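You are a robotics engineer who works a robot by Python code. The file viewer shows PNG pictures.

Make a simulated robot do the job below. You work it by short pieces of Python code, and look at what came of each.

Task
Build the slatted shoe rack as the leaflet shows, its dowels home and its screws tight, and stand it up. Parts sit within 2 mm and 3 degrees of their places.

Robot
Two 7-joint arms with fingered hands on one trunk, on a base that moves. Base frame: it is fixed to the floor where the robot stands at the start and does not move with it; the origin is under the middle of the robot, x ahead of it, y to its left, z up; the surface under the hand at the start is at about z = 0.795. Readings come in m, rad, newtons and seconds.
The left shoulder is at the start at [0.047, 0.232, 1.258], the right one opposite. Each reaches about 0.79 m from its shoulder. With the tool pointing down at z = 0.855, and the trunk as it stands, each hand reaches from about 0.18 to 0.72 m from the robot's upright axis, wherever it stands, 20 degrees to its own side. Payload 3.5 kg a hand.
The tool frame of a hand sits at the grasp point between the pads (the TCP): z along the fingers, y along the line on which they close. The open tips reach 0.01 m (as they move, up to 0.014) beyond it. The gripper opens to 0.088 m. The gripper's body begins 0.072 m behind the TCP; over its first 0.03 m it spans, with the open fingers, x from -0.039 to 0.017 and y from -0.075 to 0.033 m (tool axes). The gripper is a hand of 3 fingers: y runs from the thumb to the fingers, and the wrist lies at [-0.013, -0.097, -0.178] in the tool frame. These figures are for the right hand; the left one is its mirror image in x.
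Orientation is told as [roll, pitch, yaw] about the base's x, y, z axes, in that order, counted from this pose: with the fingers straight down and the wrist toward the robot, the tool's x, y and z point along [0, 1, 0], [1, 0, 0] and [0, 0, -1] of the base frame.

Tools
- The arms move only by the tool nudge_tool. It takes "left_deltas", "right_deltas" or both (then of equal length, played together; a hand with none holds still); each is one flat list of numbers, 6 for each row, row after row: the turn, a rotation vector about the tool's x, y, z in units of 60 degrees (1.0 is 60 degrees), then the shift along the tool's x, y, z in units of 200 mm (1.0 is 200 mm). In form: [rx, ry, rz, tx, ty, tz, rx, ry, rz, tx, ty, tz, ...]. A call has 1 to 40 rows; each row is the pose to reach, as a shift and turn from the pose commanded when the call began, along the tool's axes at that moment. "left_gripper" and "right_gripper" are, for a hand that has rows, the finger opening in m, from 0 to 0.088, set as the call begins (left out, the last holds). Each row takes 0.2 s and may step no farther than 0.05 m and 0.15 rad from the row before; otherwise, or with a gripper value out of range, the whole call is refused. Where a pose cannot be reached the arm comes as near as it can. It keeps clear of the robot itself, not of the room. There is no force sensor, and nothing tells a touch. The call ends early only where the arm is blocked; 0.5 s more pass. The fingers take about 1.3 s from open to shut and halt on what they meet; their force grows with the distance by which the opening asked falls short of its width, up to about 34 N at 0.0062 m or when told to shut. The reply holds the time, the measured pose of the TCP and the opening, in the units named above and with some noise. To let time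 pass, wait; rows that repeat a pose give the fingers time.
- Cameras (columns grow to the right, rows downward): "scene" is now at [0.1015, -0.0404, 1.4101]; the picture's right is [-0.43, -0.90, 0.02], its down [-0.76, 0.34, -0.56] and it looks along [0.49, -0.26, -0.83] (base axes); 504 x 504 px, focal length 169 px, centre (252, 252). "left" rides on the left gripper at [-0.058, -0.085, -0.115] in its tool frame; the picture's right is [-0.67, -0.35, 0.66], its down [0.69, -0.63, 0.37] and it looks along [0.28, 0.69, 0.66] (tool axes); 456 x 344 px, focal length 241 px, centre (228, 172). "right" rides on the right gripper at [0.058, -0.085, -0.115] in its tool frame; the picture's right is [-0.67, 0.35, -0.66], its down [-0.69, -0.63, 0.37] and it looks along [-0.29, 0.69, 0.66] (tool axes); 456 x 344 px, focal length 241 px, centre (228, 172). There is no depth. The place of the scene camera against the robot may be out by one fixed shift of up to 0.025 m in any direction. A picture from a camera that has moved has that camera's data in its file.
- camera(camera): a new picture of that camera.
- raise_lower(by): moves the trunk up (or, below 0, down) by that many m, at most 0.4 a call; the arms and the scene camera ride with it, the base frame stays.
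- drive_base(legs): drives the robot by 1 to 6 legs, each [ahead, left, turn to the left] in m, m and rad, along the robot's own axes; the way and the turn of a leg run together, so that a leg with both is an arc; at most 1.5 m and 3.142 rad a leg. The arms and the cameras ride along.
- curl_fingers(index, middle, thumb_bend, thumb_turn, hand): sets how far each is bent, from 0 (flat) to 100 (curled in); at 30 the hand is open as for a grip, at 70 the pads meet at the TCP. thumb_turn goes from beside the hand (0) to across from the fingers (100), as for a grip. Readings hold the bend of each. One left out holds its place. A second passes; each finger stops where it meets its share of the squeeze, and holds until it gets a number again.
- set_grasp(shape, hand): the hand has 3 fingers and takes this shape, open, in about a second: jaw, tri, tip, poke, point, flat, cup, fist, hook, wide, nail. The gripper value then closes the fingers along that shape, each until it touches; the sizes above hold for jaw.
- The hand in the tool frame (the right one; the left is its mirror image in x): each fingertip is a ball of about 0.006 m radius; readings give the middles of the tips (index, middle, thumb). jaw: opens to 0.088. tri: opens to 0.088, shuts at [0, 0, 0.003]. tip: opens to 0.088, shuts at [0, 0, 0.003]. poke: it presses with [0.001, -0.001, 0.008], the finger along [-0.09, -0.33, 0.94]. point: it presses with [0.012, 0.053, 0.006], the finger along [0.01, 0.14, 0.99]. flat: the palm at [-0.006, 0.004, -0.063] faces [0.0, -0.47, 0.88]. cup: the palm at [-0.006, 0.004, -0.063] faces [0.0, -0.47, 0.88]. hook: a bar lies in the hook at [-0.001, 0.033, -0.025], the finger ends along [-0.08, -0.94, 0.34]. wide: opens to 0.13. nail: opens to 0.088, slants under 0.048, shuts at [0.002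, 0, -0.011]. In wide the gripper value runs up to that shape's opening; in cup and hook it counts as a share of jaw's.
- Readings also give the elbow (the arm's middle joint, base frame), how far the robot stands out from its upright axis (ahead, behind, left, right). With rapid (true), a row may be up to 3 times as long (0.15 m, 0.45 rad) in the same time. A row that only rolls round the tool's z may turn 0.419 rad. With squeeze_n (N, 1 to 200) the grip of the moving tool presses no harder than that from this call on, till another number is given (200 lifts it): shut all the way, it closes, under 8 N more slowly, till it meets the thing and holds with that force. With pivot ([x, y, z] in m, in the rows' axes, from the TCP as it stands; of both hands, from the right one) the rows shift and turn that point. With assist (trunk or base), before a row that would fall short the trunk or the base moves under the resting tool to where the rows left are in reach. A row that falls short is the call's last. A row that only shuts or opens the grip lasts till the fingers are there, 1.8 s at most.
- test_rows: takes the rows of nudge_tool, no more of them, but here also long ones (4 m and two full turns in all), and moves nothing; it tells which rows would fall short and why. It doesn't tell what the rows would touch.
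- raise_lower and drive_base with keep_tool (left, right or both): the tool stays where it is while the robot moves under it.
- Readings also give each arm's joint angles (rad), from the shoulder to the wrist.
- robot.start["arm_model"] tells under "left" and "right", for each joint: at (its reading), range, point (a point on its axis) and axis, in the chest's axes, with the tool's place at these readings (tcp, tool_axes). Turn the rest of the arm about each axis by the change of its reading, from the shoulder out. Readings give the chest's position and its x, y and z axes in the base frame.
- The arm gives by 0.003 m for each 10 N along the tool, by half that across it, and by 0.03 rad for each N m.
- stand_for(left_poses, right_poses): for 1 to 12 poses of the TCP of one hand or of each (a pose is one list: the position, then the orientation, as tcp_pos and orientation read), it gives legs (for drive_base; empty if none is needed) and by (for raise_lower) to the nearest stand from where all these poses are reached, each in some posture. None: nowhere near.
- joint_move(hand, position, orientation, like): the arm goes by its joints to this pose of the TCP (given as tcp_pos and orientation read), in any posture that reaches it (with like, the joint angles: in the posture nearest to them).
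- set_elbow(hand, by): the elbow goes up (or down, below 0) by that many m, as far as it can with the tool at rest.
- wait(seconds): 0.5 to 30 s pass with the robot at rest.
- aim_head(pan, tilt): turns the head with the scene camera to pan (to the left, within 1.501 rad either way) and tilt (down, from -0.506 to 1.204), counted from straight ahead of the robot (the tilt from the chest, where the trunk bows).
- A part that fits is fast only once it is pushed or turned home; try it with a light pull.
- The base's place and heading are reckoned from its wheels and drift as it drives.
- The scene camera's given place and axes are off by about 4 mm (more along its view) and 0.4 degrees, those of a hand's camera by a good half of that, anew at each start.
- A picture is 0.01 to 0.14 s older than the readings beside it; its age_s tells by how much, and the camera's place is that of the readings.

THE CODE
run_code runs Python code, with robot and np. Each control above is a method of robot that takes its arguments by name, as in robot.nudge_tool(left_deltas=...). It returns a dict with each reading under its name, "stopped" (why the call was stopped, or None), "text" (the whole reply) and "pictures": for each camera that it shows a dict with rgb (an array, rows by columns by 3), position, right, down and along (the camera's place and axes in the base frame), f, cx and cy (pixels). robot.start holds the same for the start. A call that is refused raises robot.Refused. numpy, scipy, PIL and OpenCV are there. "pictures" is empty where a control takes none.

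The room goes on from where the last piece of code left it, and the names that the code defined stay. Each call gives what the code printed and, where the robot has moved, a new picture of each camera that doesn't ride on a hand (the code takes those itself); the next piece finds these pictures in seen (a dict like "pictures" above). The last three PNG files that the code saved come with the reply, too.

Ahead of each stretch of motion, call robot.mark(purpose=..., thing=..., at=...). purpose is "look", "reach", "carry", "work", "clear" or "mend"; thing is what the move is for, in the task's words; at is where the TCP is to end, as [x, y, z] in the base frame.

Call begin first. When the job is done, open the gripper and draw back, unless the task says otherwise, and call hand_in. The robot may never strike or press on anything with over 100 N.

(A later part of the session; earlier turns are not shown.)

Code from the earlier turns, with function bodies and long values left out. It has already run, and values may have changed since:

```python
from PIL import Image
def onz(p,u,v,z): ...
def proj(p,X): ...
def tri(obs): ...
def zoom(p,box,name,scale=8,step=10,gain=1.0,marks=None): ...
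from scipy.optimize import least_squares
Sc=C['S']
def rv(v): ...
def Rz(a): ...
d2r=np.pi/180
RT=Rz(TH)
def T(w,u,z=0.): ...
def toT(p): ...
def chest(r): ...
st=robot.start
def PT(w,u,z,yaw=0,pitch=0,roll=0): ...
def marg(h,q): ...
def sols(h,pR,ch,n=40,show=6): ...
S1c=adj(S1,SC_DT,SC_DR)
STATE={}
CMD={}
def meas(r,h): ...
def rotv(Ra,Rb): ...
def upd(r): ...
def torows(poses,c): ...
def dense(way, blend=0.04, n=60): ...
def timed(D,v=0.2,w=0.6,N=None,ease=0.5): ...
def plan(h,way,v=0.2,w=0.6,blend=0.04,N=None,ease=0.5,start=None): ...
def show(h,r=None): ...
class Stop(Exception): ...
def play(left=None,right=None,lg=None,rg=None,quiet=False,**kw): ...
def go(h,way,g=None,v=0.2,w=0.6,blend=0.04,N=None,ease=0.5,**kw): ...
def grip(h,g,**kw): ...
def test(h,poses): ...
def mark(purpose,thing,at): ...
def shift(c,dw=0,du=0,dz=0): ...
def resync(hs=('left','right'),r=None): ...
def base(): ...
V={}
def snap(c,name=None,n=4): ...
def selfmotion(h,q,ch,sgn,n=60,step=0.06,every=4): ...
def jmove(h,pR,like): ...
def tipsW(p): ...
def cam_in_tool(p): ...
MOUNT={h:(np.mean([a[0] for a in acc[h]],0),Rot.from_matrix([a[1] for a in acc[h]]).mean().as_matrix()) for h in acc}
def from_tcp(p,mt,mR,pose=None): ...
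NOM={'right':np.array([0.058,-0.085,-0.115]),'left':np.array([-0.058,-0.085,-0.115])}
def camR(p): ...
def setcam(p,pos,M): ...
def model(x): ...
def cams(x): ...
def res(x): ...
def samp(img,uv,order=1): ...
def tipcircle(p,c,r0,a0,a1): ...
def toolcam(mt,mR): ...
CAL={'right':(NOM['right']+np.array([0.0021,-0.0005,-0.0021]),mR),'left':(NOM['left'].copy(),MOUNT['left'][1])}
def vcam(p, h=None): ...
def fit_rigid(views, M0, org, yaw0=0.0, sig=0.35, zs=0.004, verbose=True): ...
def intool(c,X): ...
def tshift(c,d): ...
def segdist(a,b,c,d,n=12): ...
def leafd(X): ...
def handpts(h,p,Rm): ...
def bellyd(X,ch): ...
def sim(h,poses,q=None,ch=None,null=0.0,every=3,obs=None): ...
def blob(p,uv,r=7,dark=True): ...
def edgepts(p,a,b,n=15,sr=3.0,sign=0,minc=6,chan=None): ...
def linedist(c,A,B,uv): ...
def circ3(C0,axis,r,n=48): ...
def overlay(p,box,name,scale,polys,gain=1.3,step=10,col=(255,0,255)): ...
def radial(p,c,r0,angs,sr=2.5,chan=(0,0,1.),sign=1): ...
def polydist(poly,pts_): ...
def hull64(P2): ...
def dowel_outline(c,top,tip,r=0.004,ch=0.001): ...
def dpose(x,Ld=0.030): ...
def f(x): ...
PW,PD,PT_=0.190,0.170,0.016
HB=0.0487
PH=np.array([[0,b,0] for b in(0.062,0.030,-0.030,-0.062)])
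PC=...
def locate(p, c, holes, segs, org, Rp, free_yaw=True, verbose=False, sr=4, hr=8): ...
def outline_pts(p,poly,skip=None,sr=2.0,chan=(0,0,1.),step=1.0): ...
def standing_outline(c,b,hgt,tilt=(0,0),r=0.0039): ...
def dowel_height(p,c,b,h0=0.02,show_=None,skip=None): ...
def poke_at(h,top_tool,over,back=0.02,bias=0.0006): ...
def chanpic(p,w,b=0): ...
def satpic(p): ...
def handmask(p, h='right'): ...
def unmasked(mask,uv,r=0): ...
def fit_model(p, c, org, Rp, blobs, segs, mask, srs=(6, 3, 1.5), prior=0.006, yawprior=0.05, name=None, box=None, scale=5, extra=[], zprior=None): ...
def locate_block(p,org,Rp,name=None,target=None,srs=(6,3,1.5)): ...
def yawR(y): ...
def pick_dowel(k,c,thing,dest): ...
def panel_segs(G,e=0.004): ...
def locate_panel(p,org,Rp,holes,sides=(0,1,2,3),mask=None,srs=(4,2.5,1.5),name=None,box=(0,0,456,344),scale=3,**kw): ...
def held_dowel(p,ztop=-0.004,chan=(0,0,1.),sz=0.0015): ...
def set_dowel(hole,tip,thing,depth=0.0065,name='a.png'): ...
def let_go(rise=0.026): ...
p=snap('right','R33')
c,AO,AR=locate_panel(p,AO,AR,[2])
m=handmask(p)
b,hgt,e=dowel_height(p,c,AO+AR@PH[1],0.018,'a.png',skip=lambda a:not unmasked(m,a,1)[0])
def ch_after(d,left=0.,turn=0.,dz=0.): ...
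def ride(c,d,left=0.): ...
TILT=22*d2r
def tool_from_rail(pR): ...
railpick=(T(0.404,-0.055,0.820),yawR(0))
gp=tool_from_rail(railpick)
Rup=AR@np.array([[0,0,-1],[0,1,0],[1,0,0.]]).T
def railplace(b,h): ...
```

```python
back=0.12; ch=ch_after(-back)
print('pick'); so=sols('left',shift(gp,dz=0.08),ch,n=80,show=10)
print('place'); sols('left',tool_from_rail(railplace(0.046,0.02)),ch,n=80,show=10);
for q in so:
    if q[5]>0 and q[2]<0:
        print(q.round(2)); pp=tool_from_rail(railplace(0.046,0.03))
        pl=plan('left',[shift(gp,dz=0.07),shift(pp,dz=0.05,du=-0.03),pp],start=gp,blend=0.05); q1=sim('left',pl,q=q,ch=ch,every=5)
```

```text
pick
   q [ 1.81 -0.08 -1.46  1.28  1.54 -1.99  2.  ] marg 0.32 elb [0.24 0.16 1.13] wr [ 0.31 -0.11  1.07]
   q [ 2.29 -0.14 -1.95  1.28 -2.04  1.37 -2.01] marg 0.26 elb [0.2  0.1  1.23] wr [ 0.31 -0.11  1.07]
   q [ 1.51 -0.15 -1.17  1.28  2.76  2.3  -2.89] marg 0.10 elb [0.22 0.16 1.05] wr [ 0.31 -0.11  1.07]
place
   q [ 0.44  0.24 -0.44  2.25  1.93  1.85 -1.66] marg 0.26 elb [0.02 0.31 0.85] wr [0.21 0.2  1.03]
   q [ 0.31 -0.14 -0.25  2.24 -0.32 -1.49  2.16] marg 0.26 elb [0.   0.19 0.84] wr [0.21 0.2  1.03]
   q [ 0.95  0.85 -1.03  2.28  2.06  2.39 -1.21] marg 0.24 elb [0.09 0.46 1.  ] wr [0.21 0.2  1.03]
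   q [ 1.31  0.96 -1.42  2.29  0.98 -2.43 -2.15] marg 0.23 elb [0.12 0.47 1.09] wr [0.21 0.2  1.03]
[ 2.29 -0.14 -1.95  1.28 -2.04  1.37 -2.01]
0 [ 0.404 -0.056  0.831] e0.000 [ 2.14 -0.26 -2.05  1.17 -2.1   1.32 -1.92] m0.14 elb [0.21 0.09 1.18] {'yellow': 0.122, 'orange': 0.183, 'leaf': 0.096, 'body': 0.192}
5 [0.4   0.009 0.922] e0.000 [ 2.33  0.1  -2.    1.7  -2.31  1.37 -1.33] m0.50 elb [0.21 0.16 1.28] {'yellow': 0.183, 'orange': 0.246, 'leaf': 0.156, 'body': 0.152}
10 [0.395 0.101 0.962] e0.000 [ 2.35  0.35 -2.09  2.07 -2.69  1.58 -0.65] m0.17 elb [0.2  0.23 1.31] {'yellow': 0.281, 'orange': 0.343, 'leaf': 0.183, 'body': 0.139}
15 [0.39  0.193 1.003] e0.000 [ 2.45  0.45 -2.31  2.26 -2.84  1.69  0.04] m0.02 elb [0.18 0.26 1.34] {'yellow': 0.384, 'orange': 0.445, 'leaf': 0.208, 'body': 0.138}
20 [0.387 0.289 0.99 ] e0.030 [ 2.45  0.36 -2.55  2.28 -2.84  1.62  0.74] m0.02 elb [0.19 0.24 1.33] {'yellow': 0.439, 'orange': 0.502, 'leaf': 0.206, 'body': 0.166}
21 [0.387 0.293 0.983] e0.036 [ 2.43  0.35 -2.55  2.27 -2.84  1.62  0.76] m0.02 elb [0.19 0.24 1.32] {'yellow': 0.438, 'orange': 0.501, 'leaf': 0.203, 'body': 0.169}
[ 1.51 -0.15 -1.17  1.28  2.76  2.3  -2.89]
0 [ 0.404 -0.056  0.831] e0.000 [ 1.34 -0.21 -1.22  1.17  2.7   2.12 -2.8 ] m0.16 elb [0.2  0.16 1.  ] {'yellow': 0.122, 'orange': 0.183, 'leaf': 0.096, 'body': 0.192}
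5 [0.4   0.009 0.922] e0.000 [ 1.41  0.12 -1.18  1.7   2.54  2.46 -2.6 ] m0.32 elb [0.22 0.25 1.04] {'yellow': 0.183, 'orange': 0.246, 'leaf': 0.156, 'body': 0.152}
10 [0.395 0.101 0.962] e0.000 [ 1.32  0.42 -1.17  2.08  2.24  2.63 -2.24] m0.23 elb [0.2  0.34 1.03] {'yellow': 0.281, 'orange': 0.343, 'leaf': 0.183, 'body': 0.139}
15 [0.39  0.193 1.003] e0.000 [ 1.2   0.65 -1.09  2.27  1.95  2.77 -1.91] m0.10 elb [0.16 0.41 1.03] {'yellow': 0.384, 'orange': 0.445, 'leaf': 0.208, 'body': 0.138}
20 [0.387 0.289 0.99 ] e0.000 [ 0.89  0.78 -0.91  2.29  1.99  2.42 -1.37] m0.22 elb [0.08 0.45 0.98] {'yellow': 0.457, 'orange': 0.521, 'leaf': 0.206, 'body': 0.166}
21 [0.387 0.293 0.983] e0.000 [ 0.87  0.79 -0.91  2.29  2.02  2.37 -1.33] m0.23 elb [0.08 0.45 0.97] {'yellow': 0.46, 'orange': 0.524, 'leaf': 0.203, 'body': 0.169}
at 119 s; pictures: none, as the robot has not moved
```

```python
c31=vcam(V['R31']); c18=vcam(V['R18']); cL=vcam(V['L1']); c26=vcam(V['R26'])
X,e=tri([(c31,72,85),(c18,267/4,100+55/4),(Sc,90+248/8,200+930/8),(S1c,378/2,526/2)]); print('neighbour corner',toT(X).round(4),e)
print('own corner',toT(onz(c31,99,105,0.796)).round(4),toT(onz(c18,95,132,0.796)).round(4),toT(onz(c31,238,168,0.796)).round(4))
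for z in(0.796,0.805,0.815):
    print(z,[toT(onz(c31,u,v,z)).round(4) for u,v in[(72,85),(243,158)]])
print('tray foot',[toT(onz(c31,u,v,X[2])).round(4) for u,v in[(120,101),(243,152)]])
zoom(V['L1'],(330,60,456,140),'a.png',8,10,1.4)
zoom(V['L1'],(260,235,456,310),'b.png',6,10,1.5)
print([toT(onz(cL,u,v,z)).round(4) for u,v,z in[(363,111.5,0.811),(404.7,107,0.811),(360,97,0.827),(400,86,0.827)]])
```

```text
neighbour corner [0.2954 0.3846 0.7825] [[1.81, 1.19], [0.9, -3.83], [-1.2, 0.95], [1.44, 0.27]]
own corner [0.3142 0.3661 0.796 ] [0.3152 0.3652 0.796 ] [0.4622 0.3589 0.796 ]
0.796 [array([0.2939, 0.3738, 0.796 ]), array([0.4715, 0.3754, 0.796 ])]
0.805 [array([0.2939, 0.3662, 0.805 ]), array([0.4621, 0.3678, 0.805 ])]
0.815 [array([0.2938, 0.3579, 0.815 ]), array([0.4516, 0.3593, 0.815 ])]
tray foot [array([0.3309, 0.3902, 0.7825]), array([0.4864, 0.3962, 0.7825])]
[array([0.4348, 0.0977, 0.811 ]), array([0.3746, 0.1098, 0.811 ]), array([0.4348, 0.077 , 0.827 ]), array([0.3763, 0.0788, 0.827 ])]
at 119 s; pictures: a.png, b.png
```

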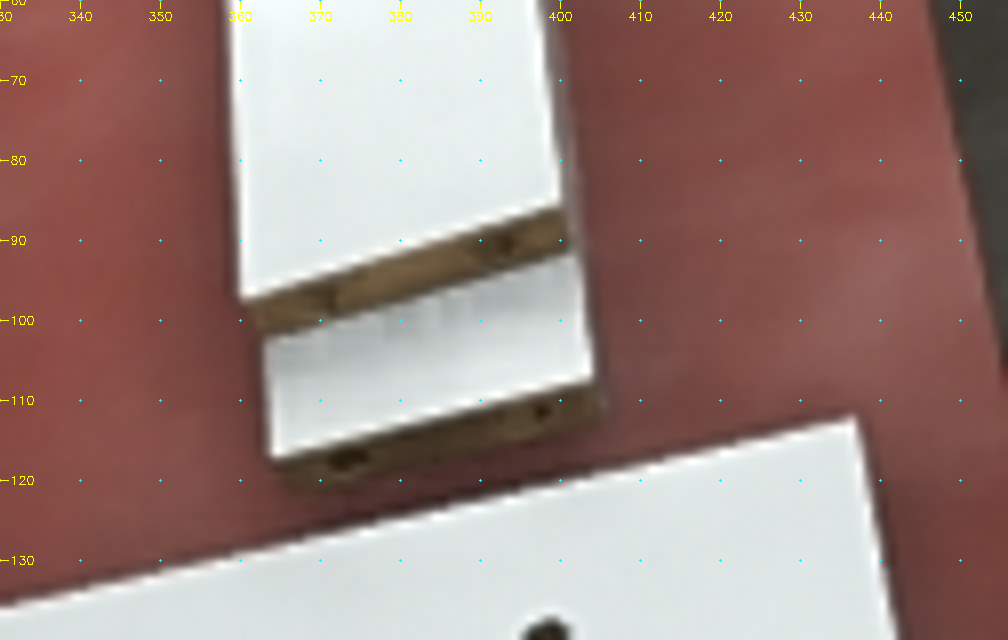

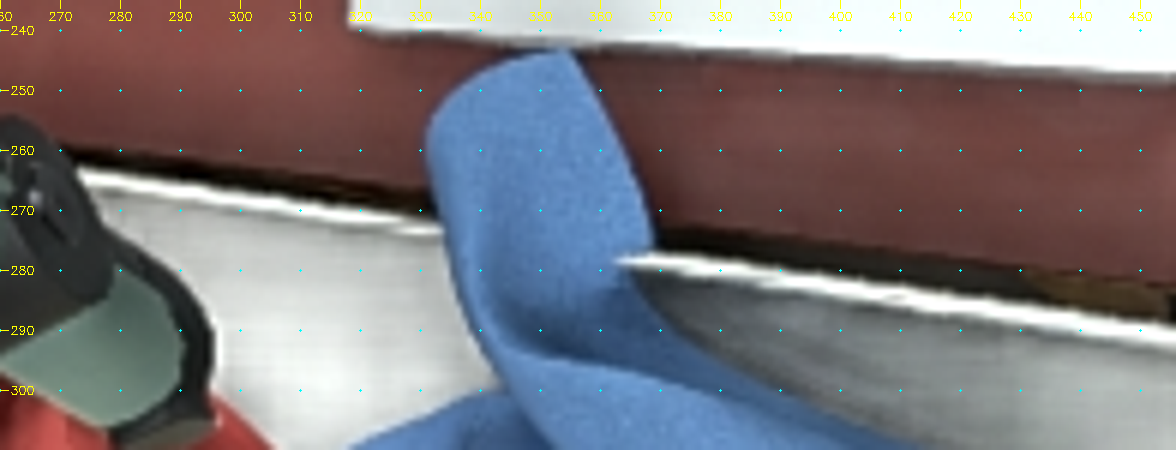

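```python
from scipy.interpolate import PchipInterpolator as PCH
th0=rotv(RT,AR)[2]; cen0=toT(AO+AR@np.array([PD/2-HB,0,0])); print(cen0.round(4),np.degrees(th0))
knots=np.array([np.degrees(th0),10,25,42,60,75,90]); cw=PCH(knots,[cen0[0],0.402,0.378,0.368,0.372,0.394,0.418]); cu=PCH(knots,[cen0[1],0.245,0.245,0.246,0.248,0.245,0.237])
def panel_at(th):
    Rp=RT@Rz(th*d2r); cen=T(float(cw(th)),float(cu(th)),AO[2]); return cen-Rp@np.array([PD/2-HB,0,0]),Rp
def turn_poses(th):
    o,Rp=panel_at(th); f=(th-knots[0])/(90-knots[0])
    Lp=(o+Rp@PH[0]+[0,0,0.013],yawR(-30+25*f))
    Rr=yawR(75+10*f); tips=np.array([[0.0065,0.0125+0.002,0.003],[-0.0065,0.0125+0.002,0.003],[0,-0.015,0.003]])@Rr.T
    a=Rp[:,0]; sup=(tips@a).max()+0.006
    pos=o+Rp@np.array([-HB-sup,-0.068,0]); pos[2]=AO[2]-0.016+0.0115
    return Lp,(pos,Rr)
def rectdist(Pn,lo,hi): q=np.maximum(np.maximum(lo-Pn,Pn-hi),0); return np.linalg.norm(q,axis=-1).min()
ch=chest(STATE)
for th in np.linspace(knots[0],90,13):
    o,Rp=panel_at(th); cs=[toT(o+Rp@PC[k])[:2] for k in('nl','nr','fr','fl')]; ed=np.vstack([np.linspace(cs[i],cs[(i+1)%4],60) for i in range(4)])
    Lp,Rq=turn_poses(th); hl=handpts('left',*Lp); hr=handpts('right',*Rq)
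    print('%.0f'%th,'rail %.3f'%rectdist(ed,np.array([0.374,-0.2]),np.array([0.435,0.113])),'umax %.3f wmax %.3f'%(ed[:,1].max(),ed[:,0].max()),'L',toT(Lp[0]).round(3),'R',toT(Rq[0]).round(3),'push-rail %.3f'%(rectdist(toT(Rq[0])[None,:2],np.array([0.374,-0.2]),np.array([0.435,0.113]))-0.02),'hands %.3f'%min(np.linalg.norm(a-b)-r1-r2 for a,r1 in hl for b,r2 in hr),'body %.3f %.3f'%(min(bellyd(a,ch)-r_ for a,r_ in hl),min(bellyd(a,ch)-r_ for a,r_ in hr)))
```

```text
[0.4239 0.2453 0.8124] -2.2701760494384637
-2 rail 0.037 umax 0.344 wmax 0.513 L [0.39  0.309 0.825] R [0.321 0.181 0.808] push-rail 0.067 hands 0.078 body 0.206 0.087
5 rail 0.033 umax 0.348 wmax 0.504 L [0.368 0.303 0.825] R [0.315 0.168 0.808] push-rail 0.061 hands 0.075 body 0.185 0.078
13 rail 0.028 umax 0.357 wmax 0.501 L [0.347 0.297 0.825] R [0.311 0.155 0.808] push-rail 0.056 hands 0.071 body 0.163 0.072
21 rail 0.025 umax 0.364 wmax 0.496 L [0.327 0.29  0.825] R [0.31  0.144 0.808] push-rail 0.052 hands 0.069 body 0.142 0.068
28 rail 0.021 umax 0.369 wmax 0.495 L [0.314 0.282 0.825] R [0.315 0.135 0.808] push-rail 0.043 hands 0.066 body 0.125 0.071
36 rail 0.015 umax 0.372 wmax 0.494 L [0.304 0.274 0.825] R [0.324 0.128 0.808] push-rail 0.032 hands 0.064 body 0.110 0.078
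44 rail 0.006 umax 0.374 wmax 0.495 L [0.299 0.266 0.825] R [0.338 0.123 0.808] push-rail 0.017 hands 0.063 body 0.099 0.091
52 rail 0.009 umax 0.373 wmax 0.496 L [0.298 0.257 0.825] R [0.356 0.121 0.808] push-rail -0.000 hands 0.062 body 0.091 0.108
59 rail 0.013 umax 0.370 wmax 0.497 L [0.3   0.249 0.825] R [0.375 0.121 0.808] push-rail -0.012 hands 0.061 body 0.086 0.126
67 rail 0.019 umax 0.363 wmax 0.501 L [0.309 0.238 0.825] R [0.401 0.122 0.808] push-rail -0.011 hands 0.062 body 0.086 0.148
75 rail 0.031 umax 0.352 wmax 0.508 L [0.324 0.227 0.825] R [0.431 0.125 0.808] push-rail -0.008 hands 0.063 body 0.093 0.175
82 rail 0.039 umax 0.339 wmax 0.511 L [0.339 0.214 0.825] R [0.459 0.128 0.808] push-rail 0.008 hands 0.064 body 0.102 0.201
90 rail 0.039 umax 0.322 wmax 0.513 L [0.356 0.201 0.825] R [0.486 0.131 0.808] push-rail 0.034 hands 0.067 body 0.109 0.227
at 119 s; pictures: none, as the robot has not moved
```

```python
def turn_poses(th):
    o,Rp=panel_at(th); f=(th-knots[0])/(90-knots[0])
    Lp=(o+Rp@PH[0]+[0,0,0.013],yawR(-30+25*f))
    Rr=yawR(72+10*f); tip=Rr@np.array([0.002,0.002,0.003]); a=Rp[:,0]; sup=tip@a+0.006+0.003*max(0,Rr[:,1]@a)
    pos=o+Rp@np.array([-HB-sup,-0.066,0]); pos[2]=AO[2]-0.016+0.0115
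    return Lp,(pos,Rr)
Lp,Rq=turn_poses(knots[0])
r=upd(robot.set_grasp(shape='tri',hand='left')); p=snap('left','L6')
mark('reach','first side panel, to turn it',Lp[0])
pr=plan('right',[shift(Rq,dw=-0.012,dz=0.055)],v=0.12)
pl=plan('left',[shift(Lp,du=0.03,dz=0.11),shift(Lp,dz=0.034)],v=0.12,blend=0.05); pl=[CMD['left']]*2+pl
play(left=pl,right=pr,lg=0.02); print(STATE['left_fingertips'])
r=upd(robot.set_grasp(shape='poke',hand='right')); print(STATE['right_fingertips'])
p=snap('left','L7'); zoom(p,(156,60,456,344),'a.png',4,20,1.4,marks=proj(vcam(p),tipsW(p)))
p=snap('right','R34'); zoom(p,(0,0,456,344),'b.png',2,40,1.2)
```

```text
left t=123.4 T [0.3897 0.3083 0.859 ] rpy [  0.1  -0.5 -30.1] dev mm [-0.4 -0.3 -0.4] deg [-0.16 -0.5  -0.1 ] grip 0.0207 elb [0.1  0.56 1.07] q [ 0.79  1.31 -0.87  2.29  1.29 -1.02  0.68] 
right t=123.4 T [0.3196 0.1831 0.8603] rpy [-0.3 -0.1 72. ] dev mm [ 0.7  0.2 -2.6] deg [ 0.   -0.36  0.  ] grip 0.0138 elb [ 0.49 -0.12  1.1 ] q [ 1.55  0.48 -1.56  2.24  1.03 -1.4   1.72] 
[[-0.0069, 0.016, 0.0026], [0.0083, 0.0157, 0.0028], [0.0001, -0.0174, 0.002]]
[[0.0, 0.0113, 0.005], [-0.0079, -0.0032, -0.037], [0.0278, 0.0343, -0.0262]]
at 125 s; pictures: scene, a.png, b.png
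```

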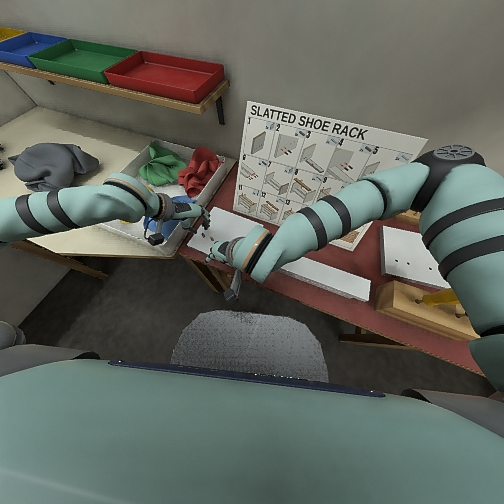

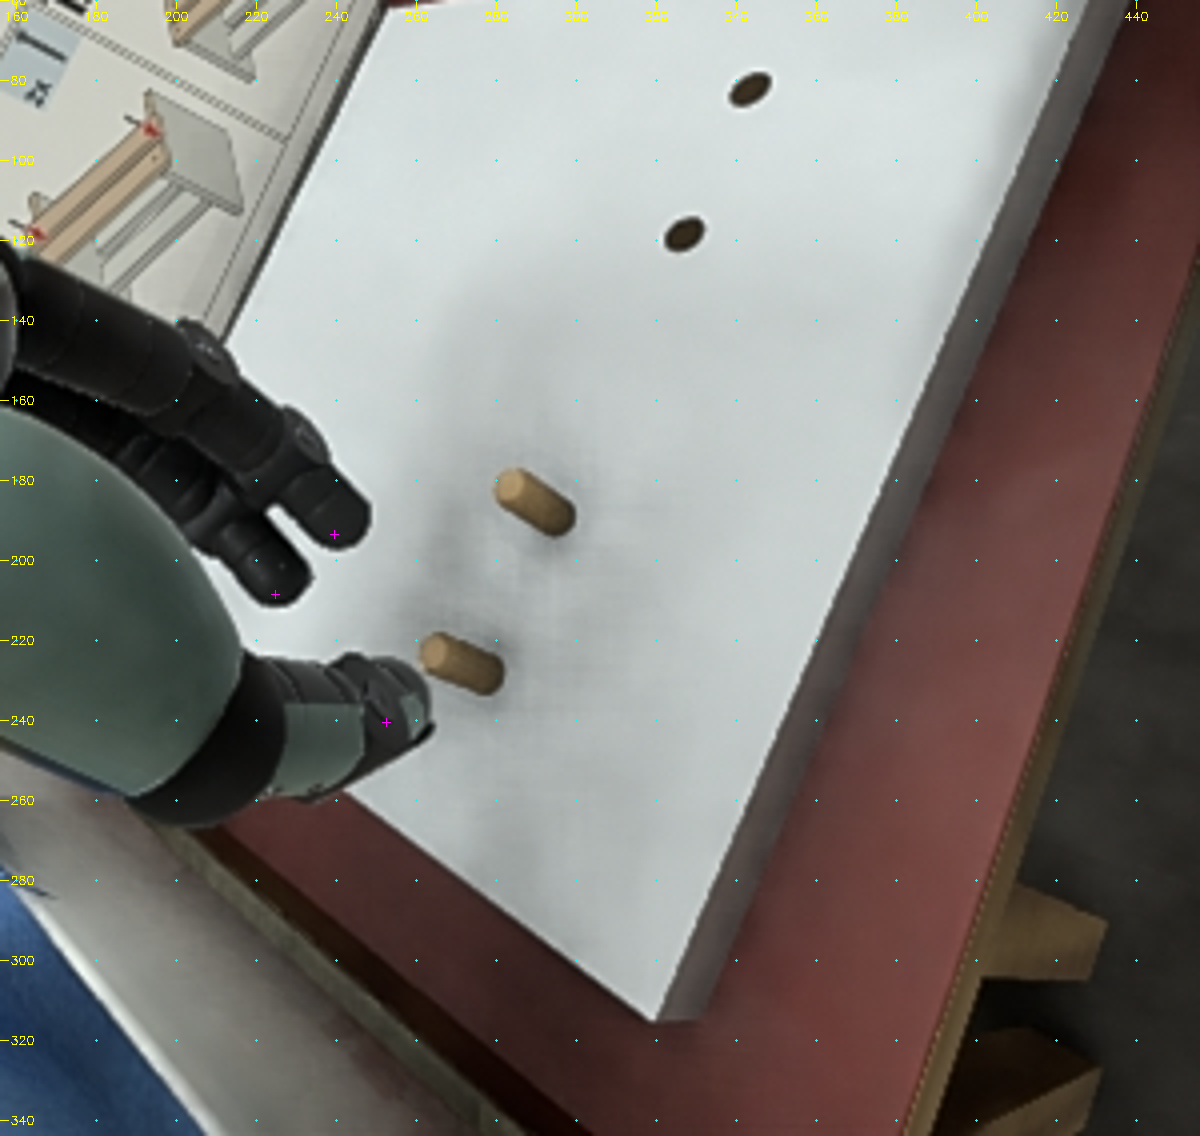

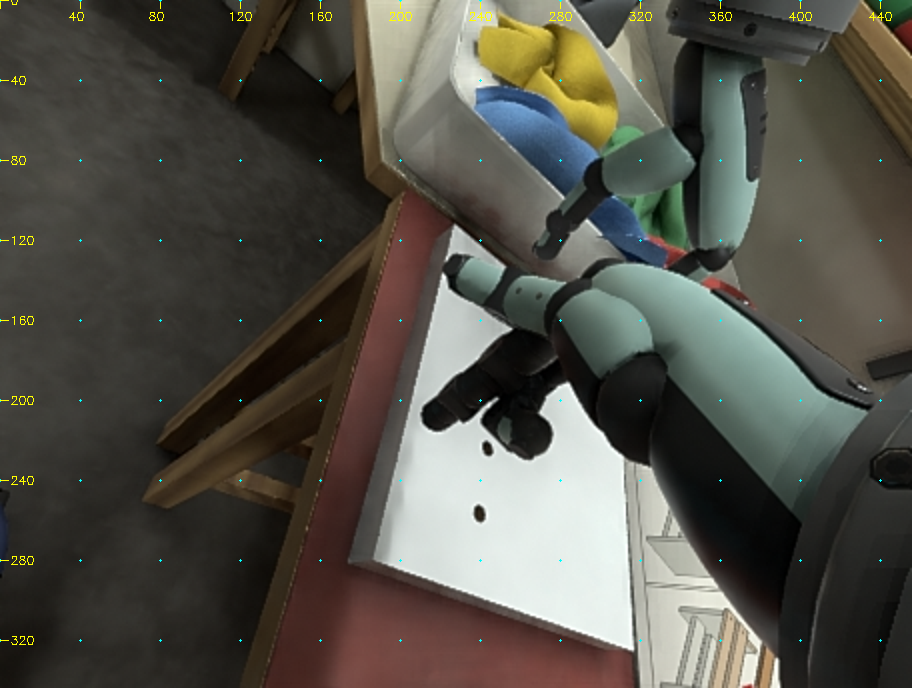

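```python
r=upd(robot.wait(seconds=0.5)); print(STATE['right_fingertips'],STATE['right_bend'],STATE['left_fingertips'])
V['L0']['tips']=np.array(st['left_fingertips'])
dat=[]; mRL=MOUNT['left'][1]
for n,i,c_,r0,a0,a1 in [('L7',0,(240.5,189),7.8,-40,120),('L7',1,(225.5,203.3),7.8,-40,120),('L1',0,(220.5,160),6.8,-60,80),('L1',1,(208.5,173),6.8,-30,100),('L2',0,(220.5,160),6.8,-60,80),('L2',1,(208.5,173),6.8,-30,100)]:
    cx,e=tipcircle(V[n],c_,r0,a0,a1); t=V[n]['tips'][i]; pr=proj(toolcam(NOM['left'],mRL),t); dep=(t-NOM['left'])@mRL[:,2]
    print(n,i,cx.round(2),round(e,2),'pred',pr.round(2),'radius mm %.2f'%(cx[2]*dep/240.9*1e3)); dat.append((t,cx[:2]))
s=least_squares(lambda x:np.r_[np.concatenate([(proj(toolcam(NOM['left']+x,mRL),t)-c_)/0.6 for t,c_ in dat]),x/0.0025],np.zeros(3)); print(s.x.round(4),mRL.T@s.x,s.fun.round(1))
CAL['left']=(NOM['left']+s.x,mRL); TCL=toolcam(*CAL['left'])
p=V['L7']; c,oL,RL=locate_panel(p,AO,AR,[2,3],srs=(8,3,1.5)); print('h1 in left tool',intool(c,oL+RL@PH[0]).round(4))
p=snap('right','R34'); c,oR,RR=locate_panel(p,AO,AR,[3],sides=(0,2,3),name='a.png',scale=2)
```

```text
[[0.0, 0.0113, 0.005], [-0.0079, -0.0034, -0.039], [0.0278, 0.0343, -0.0262]] [59.0, 93.0, 0.0, 7.0] [[-0.0069, 0.016, 0.0026], [0.0083, 0.0157, 0.0028], [0.0001, -0.0174, 0.002]]
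L7 0 [240.4  189.18   8.37] 0.14 pred [239.41 193.46] radius mm 5.65
L7 1 [225.2  203.68   8.29] 0.36 pred [224.76 208.37] radius mm 5.73
L1 0 [220.16 160.61   7.25] 0.11 pred [221.21 165.18] radius mm 5.59
L1 1 [208.52 173.63   7.25] 0.13 pred [209.35 177.72] radius mm 5.74
L2 0 [220.71 160.5    6.77] 0.13 pred [221.21 165.18] radius mm 5.22
L2 1 [208.45 173.61   7.33] 0.07 pred [209.35 177.72] radius mm 5.80
[ 0.003  -0.0002  0.0031] [0.00011996 0.00332757 0.00280245] [-1.6 -0.6 -1.1  0.7  1.3  0.2  0.7 -0.2  0.4  0.3  0.8 -0.1  1.2 -0.1
  1.3]
 fit [0.3871 0.247  0.8142] yaw -2.01 sd mm [0.08 0.08 0.13] blobs [[0.2, -0.0], [0.1, -0.1]] edges [(22, 0.2), (24, 0.1), (23, 0.1)]
h1 in left tool [-0.0001 -0.0009  0.0451]
 fit [0.388  0.246  0.8123] yaw -2.27 sd mm [0.31 0.09 0.32] blobs [[-0.4, 0.0]] edges [(22, 0.1), (24, 0.1), (24, 0.0)]
at 126 s; pictures: scene, a.png
```

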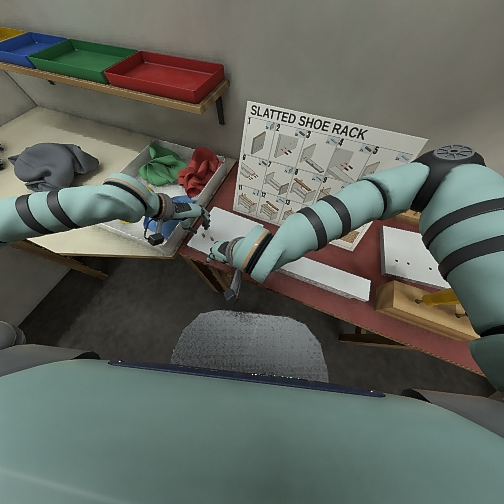

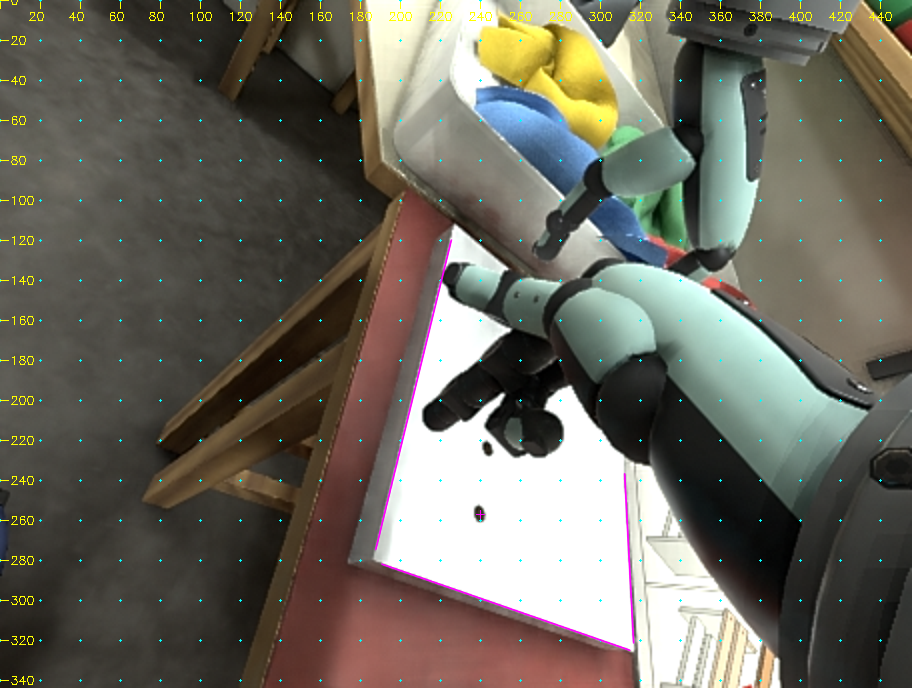

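```python
tipR=np.array(STATE['right_fingertips'][0])
cL7=vcam(V['L7']); dL=CMD['left'][1]@(intool(cL7,oL+RL@PH[0])-[0.0004,0.0,0.0125])+CMD['left'][0]-turn_poses(knots[0])[0][0]; print('left offset',toT(dL).round(4))
dR=(oR-AO)+(CMD['right'][0]-meas(STATE,'right')[0]); print('right offset',toT(dR).round(4))
def turn_poses(th):
    o,Rp=panel_at(th); f=(th-knots[0])/(90-knots[0])
    Lp=(o+Rp@PH[0]+[0,0,0.013]+dL,yawR(-30+25*f))
    Rr=yawR(72+10*f); tip=Rr@tipR; a=Rp[:,0]; sup=0.006+0.002*max(0,Rr[:,1]@a)
    pos=o+Rp@np.array([-HB-sup,-0.066,0]); pos[2]=AO[2]-0.016+0.009
    return Lp,(pos-tip+dR,Rr)
Lp,Rq=turn_poses(knots[0]); Rq0=shift(Rq,dw=-0.004)
play(left=plan('left',[shift(Lp,dz=0.016),Lp],v=0.05,blend=0.004),right=plan('right',[shift(Rq0,dz=0.025),Rq0],v=0.06,blend=0.008))
grip('left',0.001,squeeze_n=5); print(STATE['left_fingertips'],STATE['right_fingertips'])
ths=knots[0]+(90-knots[0])*(0.5-0.5*np.cos(np.linspace(0,np.pi,25)[1:])); TP=[turn_poses(t) for t in ths]
print(robot.test_rows(left_deltas=torows([a for a,b in TP],CMD['left']),right_deltas=torows([b for a,b in TP],CMD['right']))['text'])
sim('left',[a for a,b in TP],every=8); sim('right',[b for a,b in TP],every=8)
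a=zoom(snap('left'),(190,150,320,280),None,4,20,1.4); b=zoom(snap('right'),(150,150,280,280),None,4,20,1.4); Image.fromarray(np.hstack([a,b])).save('a.png')
```

```text
left offset [-0.001   0.      0.0014]
right offset [-0.0004 -0.0008  0.0026]
left t=127.4 T [0.3886 0.3077 0.8258] rpy [  0.1  -0.5 -29.9] dev mm [-0.4 -1.  -1. ] deg [-0.18 -0.43  0.07] grip 0.0207 elb [0.1  0.55 1.05] q [ 0.72  1.25 -0.89  2.24  1.19 -0.98  0.65] 
right t=127.4 T [0.3232 0.1716 0.8106] rpy [-0.3 -0.1 72. ] dev mm [ 1.2  0.2 -2.4] deg [ 0.   -0.36  0.  ] grip 0.0 elb [ 0.48 -0.14  1.06] q [ 1.42  0.49 -1.64  2.2   0.86 -1.35  1.68] 
left t=128.7 T [0.3887 0.3078 0.8255] rpy [  0.1  -0.5 -29.9] dev mm [-0.4 -0.9 -1.3] deg [-0.18 -0.43  0.07] grip 0.0039 elb [0.1  0.55 1.05] q [ 0.72  1.25 -0.89  2.24  1.19 -0.98  0.65] 
[[-0.007, 0.0052, 0.003], [0.0074, 0.0067, 0.0031], [0.0, -0.0086, 0.0018]] [[0.0, 0.0113, 0.005], [-0.0079, -0.0034, -0.039], [0.0288, 0.034, -0.0257]]
left hand would fall short: row 10, 11, 12, 13, 14, 15, 16, 17, 18, 19 (row 10: joint 4 at its end (1 is at the shoulder); short by 0.008 m and 0.017 rad; another posture of the arm reaches the last pose; with assist the robot looks for a place from which the rows are in reach)
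left fingertips at the last pose, as now bent (base frame): [[0.4, 0.079, 0.824], [0.406, 0.092, 0.824], [0.391, 0.091, 0.825]]
right fingertips at the last pose, as now bent (base frame): [[0.504, -0.004, 0.806], [0.505, -0.02, 0.85], [0.488, 0.028, 0.837]]
0 [0.388 0.308 0.827] e0.000 [ 0.73  1.25 -0.9   2.24  1.2  -0.99  0.65] m0.27 elb [0.1  0.55 1.05] {'yellow': 0.543, 'orange': 0.615, 'leaf': 0.115, 'body': 0.205}
8 [0.316 0.285 0.827] e0.015 [ 0.51  1.29 -0.83  2.49  0.93 -1.17  1.04] m0.02 elb [0.05 0.56 1.04] {'yellow': 0.526, 'orange': 0.597, 'leaf': 0.176, 'body': 0.129}
16 [0.318 0.231 0.827] e0.030 [ 0.13  0.47 -0.49  2.49  0.9  -2.    1.01] m0.02 elb [0.02 0.39 0.85] {'yellow': 0.471, 'orange': 0.538, 'leaf': 0.173, 'body': 0.089}
23 [0.355 0.201 0.827] e0.000 [ 0.22  0.27 -0.56  2.44  0.79 -2.12  1.09] m0.08 elb [0.06 0.34 0.83] {'yellow': 0.421, 'orange': 0.489, 'leaf': 0.138, 'body': 0.108}
0 [0.326 0.171 0.813] e0.000 [ 1.43  0.51 -1.63  2.19  0.87 -1.32  1.66] m0.32 elb [ 0.48 -0.14  1.06] {'yellow': 0.093, 'orange': 0.145, 'leaf': 0.18, 'body': 0.086}
8 [0.32  0.133 0.813] e0.000 [ 1.4   0.62 -1.67  2.31  0.8  -1.29  1.62] m0.20 elb [ 0.49 -0.18  1.06] {'yellow': 0.074, 'orange': 0.122, 'leaf': 0.187, 'body': 0.072}
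16 [0.42  0.125 0.813] e0.000 [ 1.53  0.81 -1.74  2.1   0.89 -0.76  1.15] m0.41 elb [ 0.49 -0.22  1.12] {'yellow': 0.092, 'orange': 0.118, 'leaf': 0.094, 'body': 0.166}
23 [0.482 0.132 0.813] e0.000 [ 1.66  0.8  -1.86  1.89  1.08 -0.48  0.83] m0.63 elb [ 0.49 -0.2   1.15] {'yellow': 0.119, 'orange': 0.143, 'leaf': 0.034, 'body': 0.223}
at 129 s; pictures: scene, a.png
```

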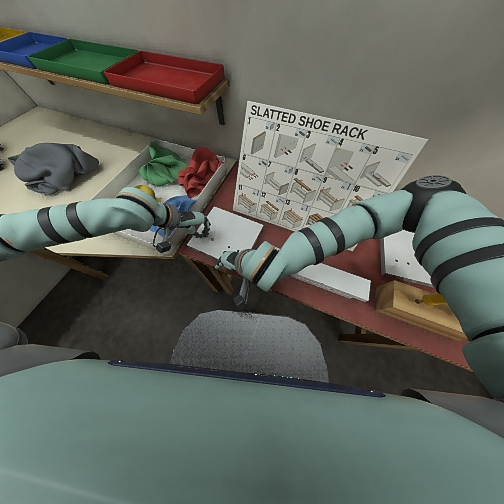

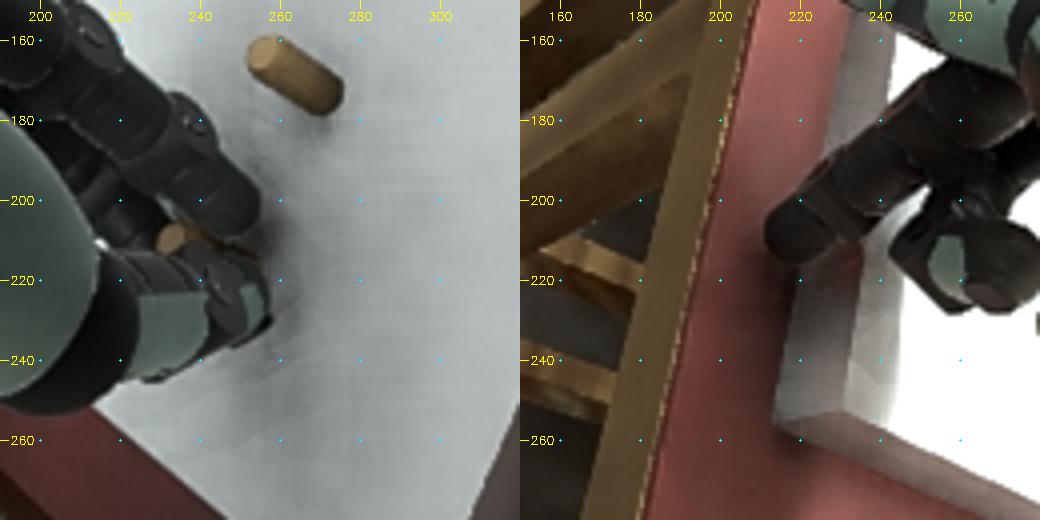

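```python
ly=PCH([knots[0],25,60,90],[-30,-58,-62,-50])
_tp=turn_poses
def turn_poses2(th):
    Lp,Rq=_tp(th); return (Lp[0],yawR(float(ly(th)))),Rq
ths=knots[0]+(90-knots[0])*(0.5-0.5*np.cos(np.linspace(0,np.pi,27)[1:])); TP=[turn_poses2(t) for t in ths]
t=robot.test_rows(left_deltas=torows([a for a,b in TP],CMD['left']),right_deltas=torows([b for a,b in TP],CMD['right']))['text']; print(t)
sim('left',[a for a,b in TP],every=5)
thumbR=np.array(STATE['right_fingertips'][2])
print([round(min(np.linalg.norm(a-b)-r1-r2 for a,r1 in handpts('left',*L_) for b,r2 in handpts('right',*R_)+[(R_[0]+R_[1]@thumbR,0.01)]),3) for L_,R_ in TP[::3]])
if 'every row' in t:
    mark('work','first side panel, turn it a quarter',TP[-1][0][0])
    play(left=[a for a,b in TP],right=[b for a,b in TP]); print(STATE['left_fingertips'],STATE['right_fingertips'])
    zoom(snap('left','L8'),(0,0,456,344),'a.png',2,40,1.3); zoom(snap('right','R35'),(0,0,456,344),'b.png',2,40,1.3)
```

```text
every row is in reach
left fingertips at the last pose, as now bent (base frame): [[0.394, 0.08, 0.824], [0.407, 0.085, 0.824], [0.395, 0.095, 0.825]]
right fingertips at the last pose, as now bent (base frame): [[0.504, -0.004, 0.806], [0.505, -0.02, 0.85], [0.488, 0.028, 0.837]]
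0 [0.388 0.308 0.827] e0.000 [ 0.74  1.25 -0.9   2.23  1.21 -0.98  0.63] m0.28 elb [0.1  0.55 1.05] {'yellow': 0.542, 'orange': 0.614, 'leaf': 0.115, 'body': 0.206}
5 [0.356 0.3   0.827] e0.000 [ 0.74  1.33 -0.95  2.27  1.41 -0.86  0.23] m0.25 elb [0.08 0.56 1.07] {'yellow': 0.529, 'orange': 0.601, 'leaf': 0.145, 'body': 0.2}
10 [0.306 0.278 0.827] e0.000 [ 0.71  1.39 -0.98  2.37  1.51 -0.84 -0.02] m0.14 elb [0.07 0.56 1.08] {'yellow': 0.508, 'orange': 0.579, 'leaf': 0.196, 'body': 0.176}
15 [0.299 0.247 0.827] e0.000 [ 0.74  1.3  -1.01  2.42  1.42 -0.92  0.1 ] m0.09 elb [0.09 0.56 1.06] {'yellow': 0.479, 'orange': 0.549, 'leaf': 0.204, 'body': 0.152}
20 [0.337 0.215 0.827] e0.000 [ 0.81  1.11 -1.02  2.36  1.29 -1.07  0.41] m0.15 elb [0.13 0.54 1.02] {'yellow': 0.443, 'orange': 0.514, 'leaf': 0.166, 'body': 0.142}
25 [0.355 0.201 0.827] e0.000 [ 0.83  1.02 -1.02  2.33  1.22 -1.15  0.58] m0.18 elb [0.15 0.53 1.01] {'yellow': 0.428, 'orange': 0.5, 'leaf': 0.148, 'body': 0.14}
[np.float64(0.079), np.float64(0.073), np.float64(0.061), np.float64(0.054), np.float64(0.051), np.float64(0.048), np.float64(0.051), np.float64(0.055), np.float64(0.057)]
left t=135.2 T [0.3551 0.1993 0.827 ] rpy [  0.1  -0.2 -50.4] dev mm [ 0.2 -1.4  0.2] deg [-0.1  -0.15 -0.38] grip 0.0 elb [0.14 0.52 1.01] q [ 0.83  1.03 -1.02  2.34  1.22 -1.14  0.57] 
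right t=135.2 T [0.4818 0.1311 0.8108] rpy [-0.2  0.2 81.8] dev mm [-0.2 -0.9 -2.2] deg [-0.2 -0.2 -0.2] grip 0.0 elb [ 0.5  -0.2   1.15] q [ 1.67  0.79 -1.87  1.9   1.04 -0.49  0.88] 
[[-0.0081, 0.0038, 0.0025], [0.0072, -0.0005, 0.0018], [-0.001, -0.0049, 0.0016]] [[0.0013, 0.0058, 0.0044], [-0.0079, -0.0034, -0.039], [0.0285, 0.0339, -0.0245]]
at 135 s; pictures: scene, a.png, b.png
```

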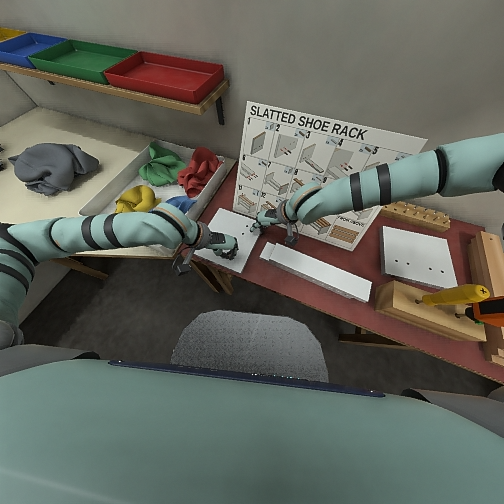

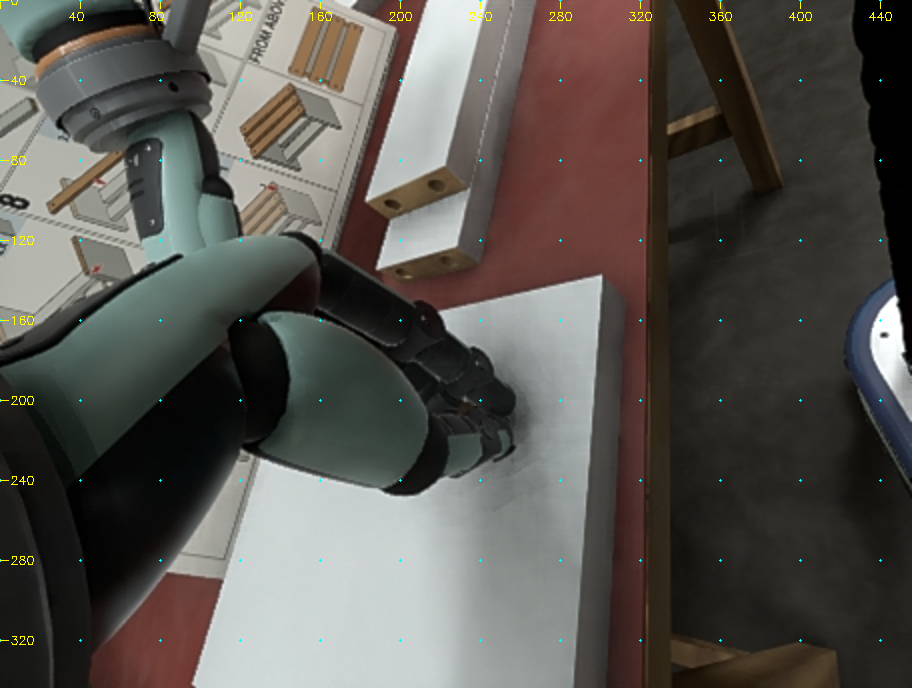

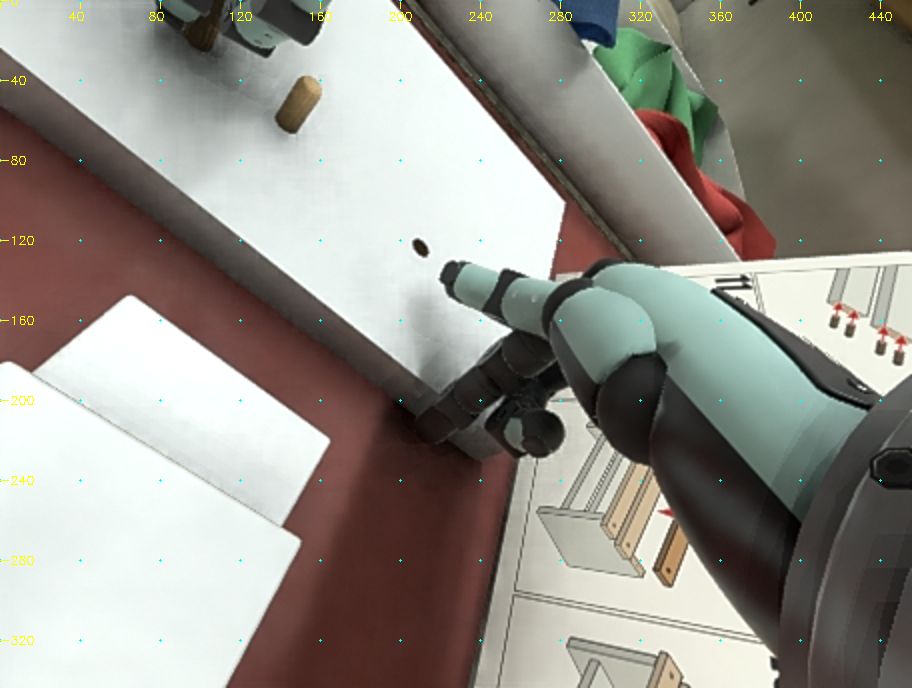

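```python
o,Rp=panel_at(90)
c=vcam(V['L8']); a=onz(c,301,137,0.8125); b=onz(c,287,340,0.8125); print(toT(a),toT(b))
yaw=np.arctan2(toT(b-a)[1],toT(b-a)[0]); Rp=RT@Rz(yaw); o=a-Rp@PC['nl']
c,oL,RL=locate_panel(V['L8'],o,Rp,[],sides=(0,1,3),name='a.png',scale=2)
print([toT(oL+RL@PC[k]).round(3) for k in PC])
c=vcam(V['R35']); print(toT(onz(c,210,123.3,0.8125)),toT(oL+RL@PH[2]))
```

```text
[0.32434752 0.1460558  0.8125    ] [0.32545121 0.259377   0.8125    ]
 fit [0.4183 0.1954 0.8152] yaw 89.25 sd mm [0.14 0.3  0.23] blobs [] edges [(24, 0.0), (24, 0.0), (24, 0.0)]
[array([0.323, 0.148, 0.815]), array([0.513, 0.146, 0.815]), array([0.325, 0.318, 0.815]), array([0.515, 0.315, 0.815])]
[0.44799258 0.19504991 0.8125    ] [0.44829901 0.19504818 0.81516008]
at 135 s; pictures: a.png
```

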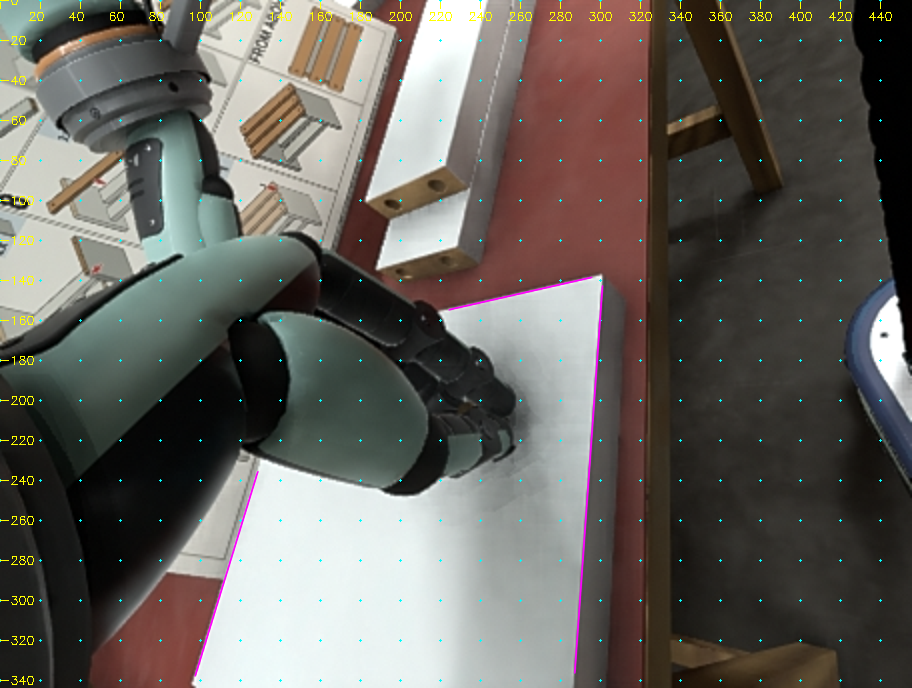

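```python
AO,AR=oL.copy(),RL.copy(); AO[2]=0.8125
c=vcam(V['L8']); print('rail left end',toT(onz(c,182.5,101,0.8285+0.0027)).round(4),toT(onz(c,223,83,0.8285+0.0027)).round(4))
Rup=AR@np.array([[0,0,-1],[0,-1,0],[-1,0,0.]]).T; print(toT(Rup.T).round(2),np.linalg.det(Rup))
TILT=18*d2r
railpick=(T(0.404,-0.052,0.8205),yawR(0)); gp=tool_from_rail(railpick)
Lstart=shift(CMD['left'],dz=0.03)
pl=plan('left',[Lstart,PT(0.39,0.10,0.92,-20),shift(gp,dz=0.07),gp],blend=0.05); q=sim('left',pl,every=4)
pp=tool_from_rail(railplace(0.046,0.03))
pl2=plan('left',[shift(gp,dz=0.08),shift(pp,dz=0.03,du=-0.02),pp],start=gp,blend=0.05); q1=sim('left',pl2,q=q,every=3)
def rail_ends(pR): Rr=pR[1]@rv([0,-TILT,0]); c_=pR[0]+pR[1]@[0,0,0.003]; return toT(c_+Rr[:,0]*0.14).round(3),toT(c_-Rr[:,0]*0.14).round(3)
for a in pl2[::2]: print(rail_ends(a))
```

```text
rail left end [0.4509 0.08   0.8312] [0.3913 0.0844 0.8312]
[[ 0.    0.   -1.  ]
 [ 1.   -0.01  0.  ]
 [-0.01 -1.    0.  ]] 1.0
0 [0.355 0.201 0.834] e0.000 [ 0.84  1.04 -1.02  2.35  1.24 -1.15  0.59] m0.17 elb [0.15 0.53 1.01] {'yellow': 0.428, 'orange': 0.5, 'leaf': 0.151, 'body': 0.139}
4 [0.38  0.129 0.901] e0.000 [ 1.14  0.74 -1.08  2.4   1.26 -1.73  1.49] m0.11 elb [0.25 0.46 1.02] {'yellow': 0.363, 'orange': 0.435, 'leaf': 0.157, 'body': 0.105}
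8 [ 0.4   -0.007  0.901] e0.000 [ 1.59  0.09 -1.37  1.92  1.62 -2.36  2.45] m0.49 elb [0.35 0.26 1.08] {'yellow': 0.194, 'orange': 0.257, 'leaf': 0.136, 'body': 0.062}
12 [ 0.404 -0.053  0.823] e0.000 [ 1.52 -0.18 -1.53  1.54  1.49 -2.3   2.45] m0.22 elb [0.33 0.19 1.04] {'yellow': 0.13, 'orange': 0.191, 'leaf': 0.093, 'body': 0.083}
0 [ 0.404 -0.053  0.831] e0.000 [ 1.54 -0.18 -1.51  1.55  1.52 -2.32  2.46] m0.22 elb [0.33 0.19 1.05] {'yellow': 0.13, 'orange': 0.191, 'leaf': 0.096, 'body': 0.082}
3 [ 0.401 -0.031  0.912] e0.000 [ 1.63  0.02 -1.34  1.84  1.69 -2.4   2.59] m0.41 elb [0.35 0.24 1.09] {'yellow': 0.168, 'orange': 0.229, 'leaf': 0.14, 'body': 0.06}
6 [0.394 0.021 0.938] e0.000 [ 1.37  0.32 -1.16  2.21  1.44 -2.21  2.46] m0.30 elb [0.33 0.34 1.04] {'yellow': 0.266, 'orange': 0.326, 'leaf': 0.159, 'body': 0.075}
9 [0.387 0.073 0.963] e0.000 [ 1.05  0.59 -0.89  2.44  1.24 -1.81  2.16] m0.08 elb [0.26 0.43 0.99] {'yellow': 0.329, 'orange': 0.401, 'leaf': 0.175, 'body': 0.101}
12 [0.38  0.124 0.988] e0.001 [ 0.7   0.81 -0.57  2.49  1.26 -1.29  1.8 ] m0.02 elb [0.15 0.49 0.96] {'yellow': 0.382, 'orange': 0.453, 'leaf': 0.189, 'body': 0.126}
15 [0.373 0.18  1.005] e0.000 [ 0.38  0.94 -0.31  2.41  1.59 -0.82  1.3 ] m0.10 elb [0.06 0.51 0.95] {'yellow': 0.438, 'orange': 0.509, 'leaf': 0.197, 'body': 0.167}
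17 [0.372 0.199 0.983] e0.000 [ 0.29  0.94 -0.29  2.35  1.72 -0.77  1.08] m0.17 elb [0.04 0.51 0.95] {'yellow': 0.456, 'orange': 0.528, 'leaf': 0.187, 'body': 0.184}
(array([0.404, 0.088, 0.828]), array([ 0.404, -0.192,  0.828]))
(array([0.403, 0.093, 0.882]), array([ 0.403, -0.187,  0.891]))
(array([0.399, 0.122, 0.882]), array([ 0.398, -0.149,  0.956]))
(array([0.394, 0.143, 0.868]), array([ 0.394, -0.102,  1.003]))
(array([0.39 , 0.158, 0.858]), array([ 0.389, -0.05 ,  1.046]))
(array([0.385, 0.167, 0.853]), array([0.384, 0.009, 1.084]))
(array([0.38 , 0.173, 0.855]), array([0.379, 0.072, 1.116]))
(array([0.375, 0.176, 0.863]), array([0.375, 0.138, 1.14 ]))
(array([0.372, 0.192, 0.849]), array([0.372, 0.192, 1.129]))
at 135 s; pictures: none, as the robot has not moved
```

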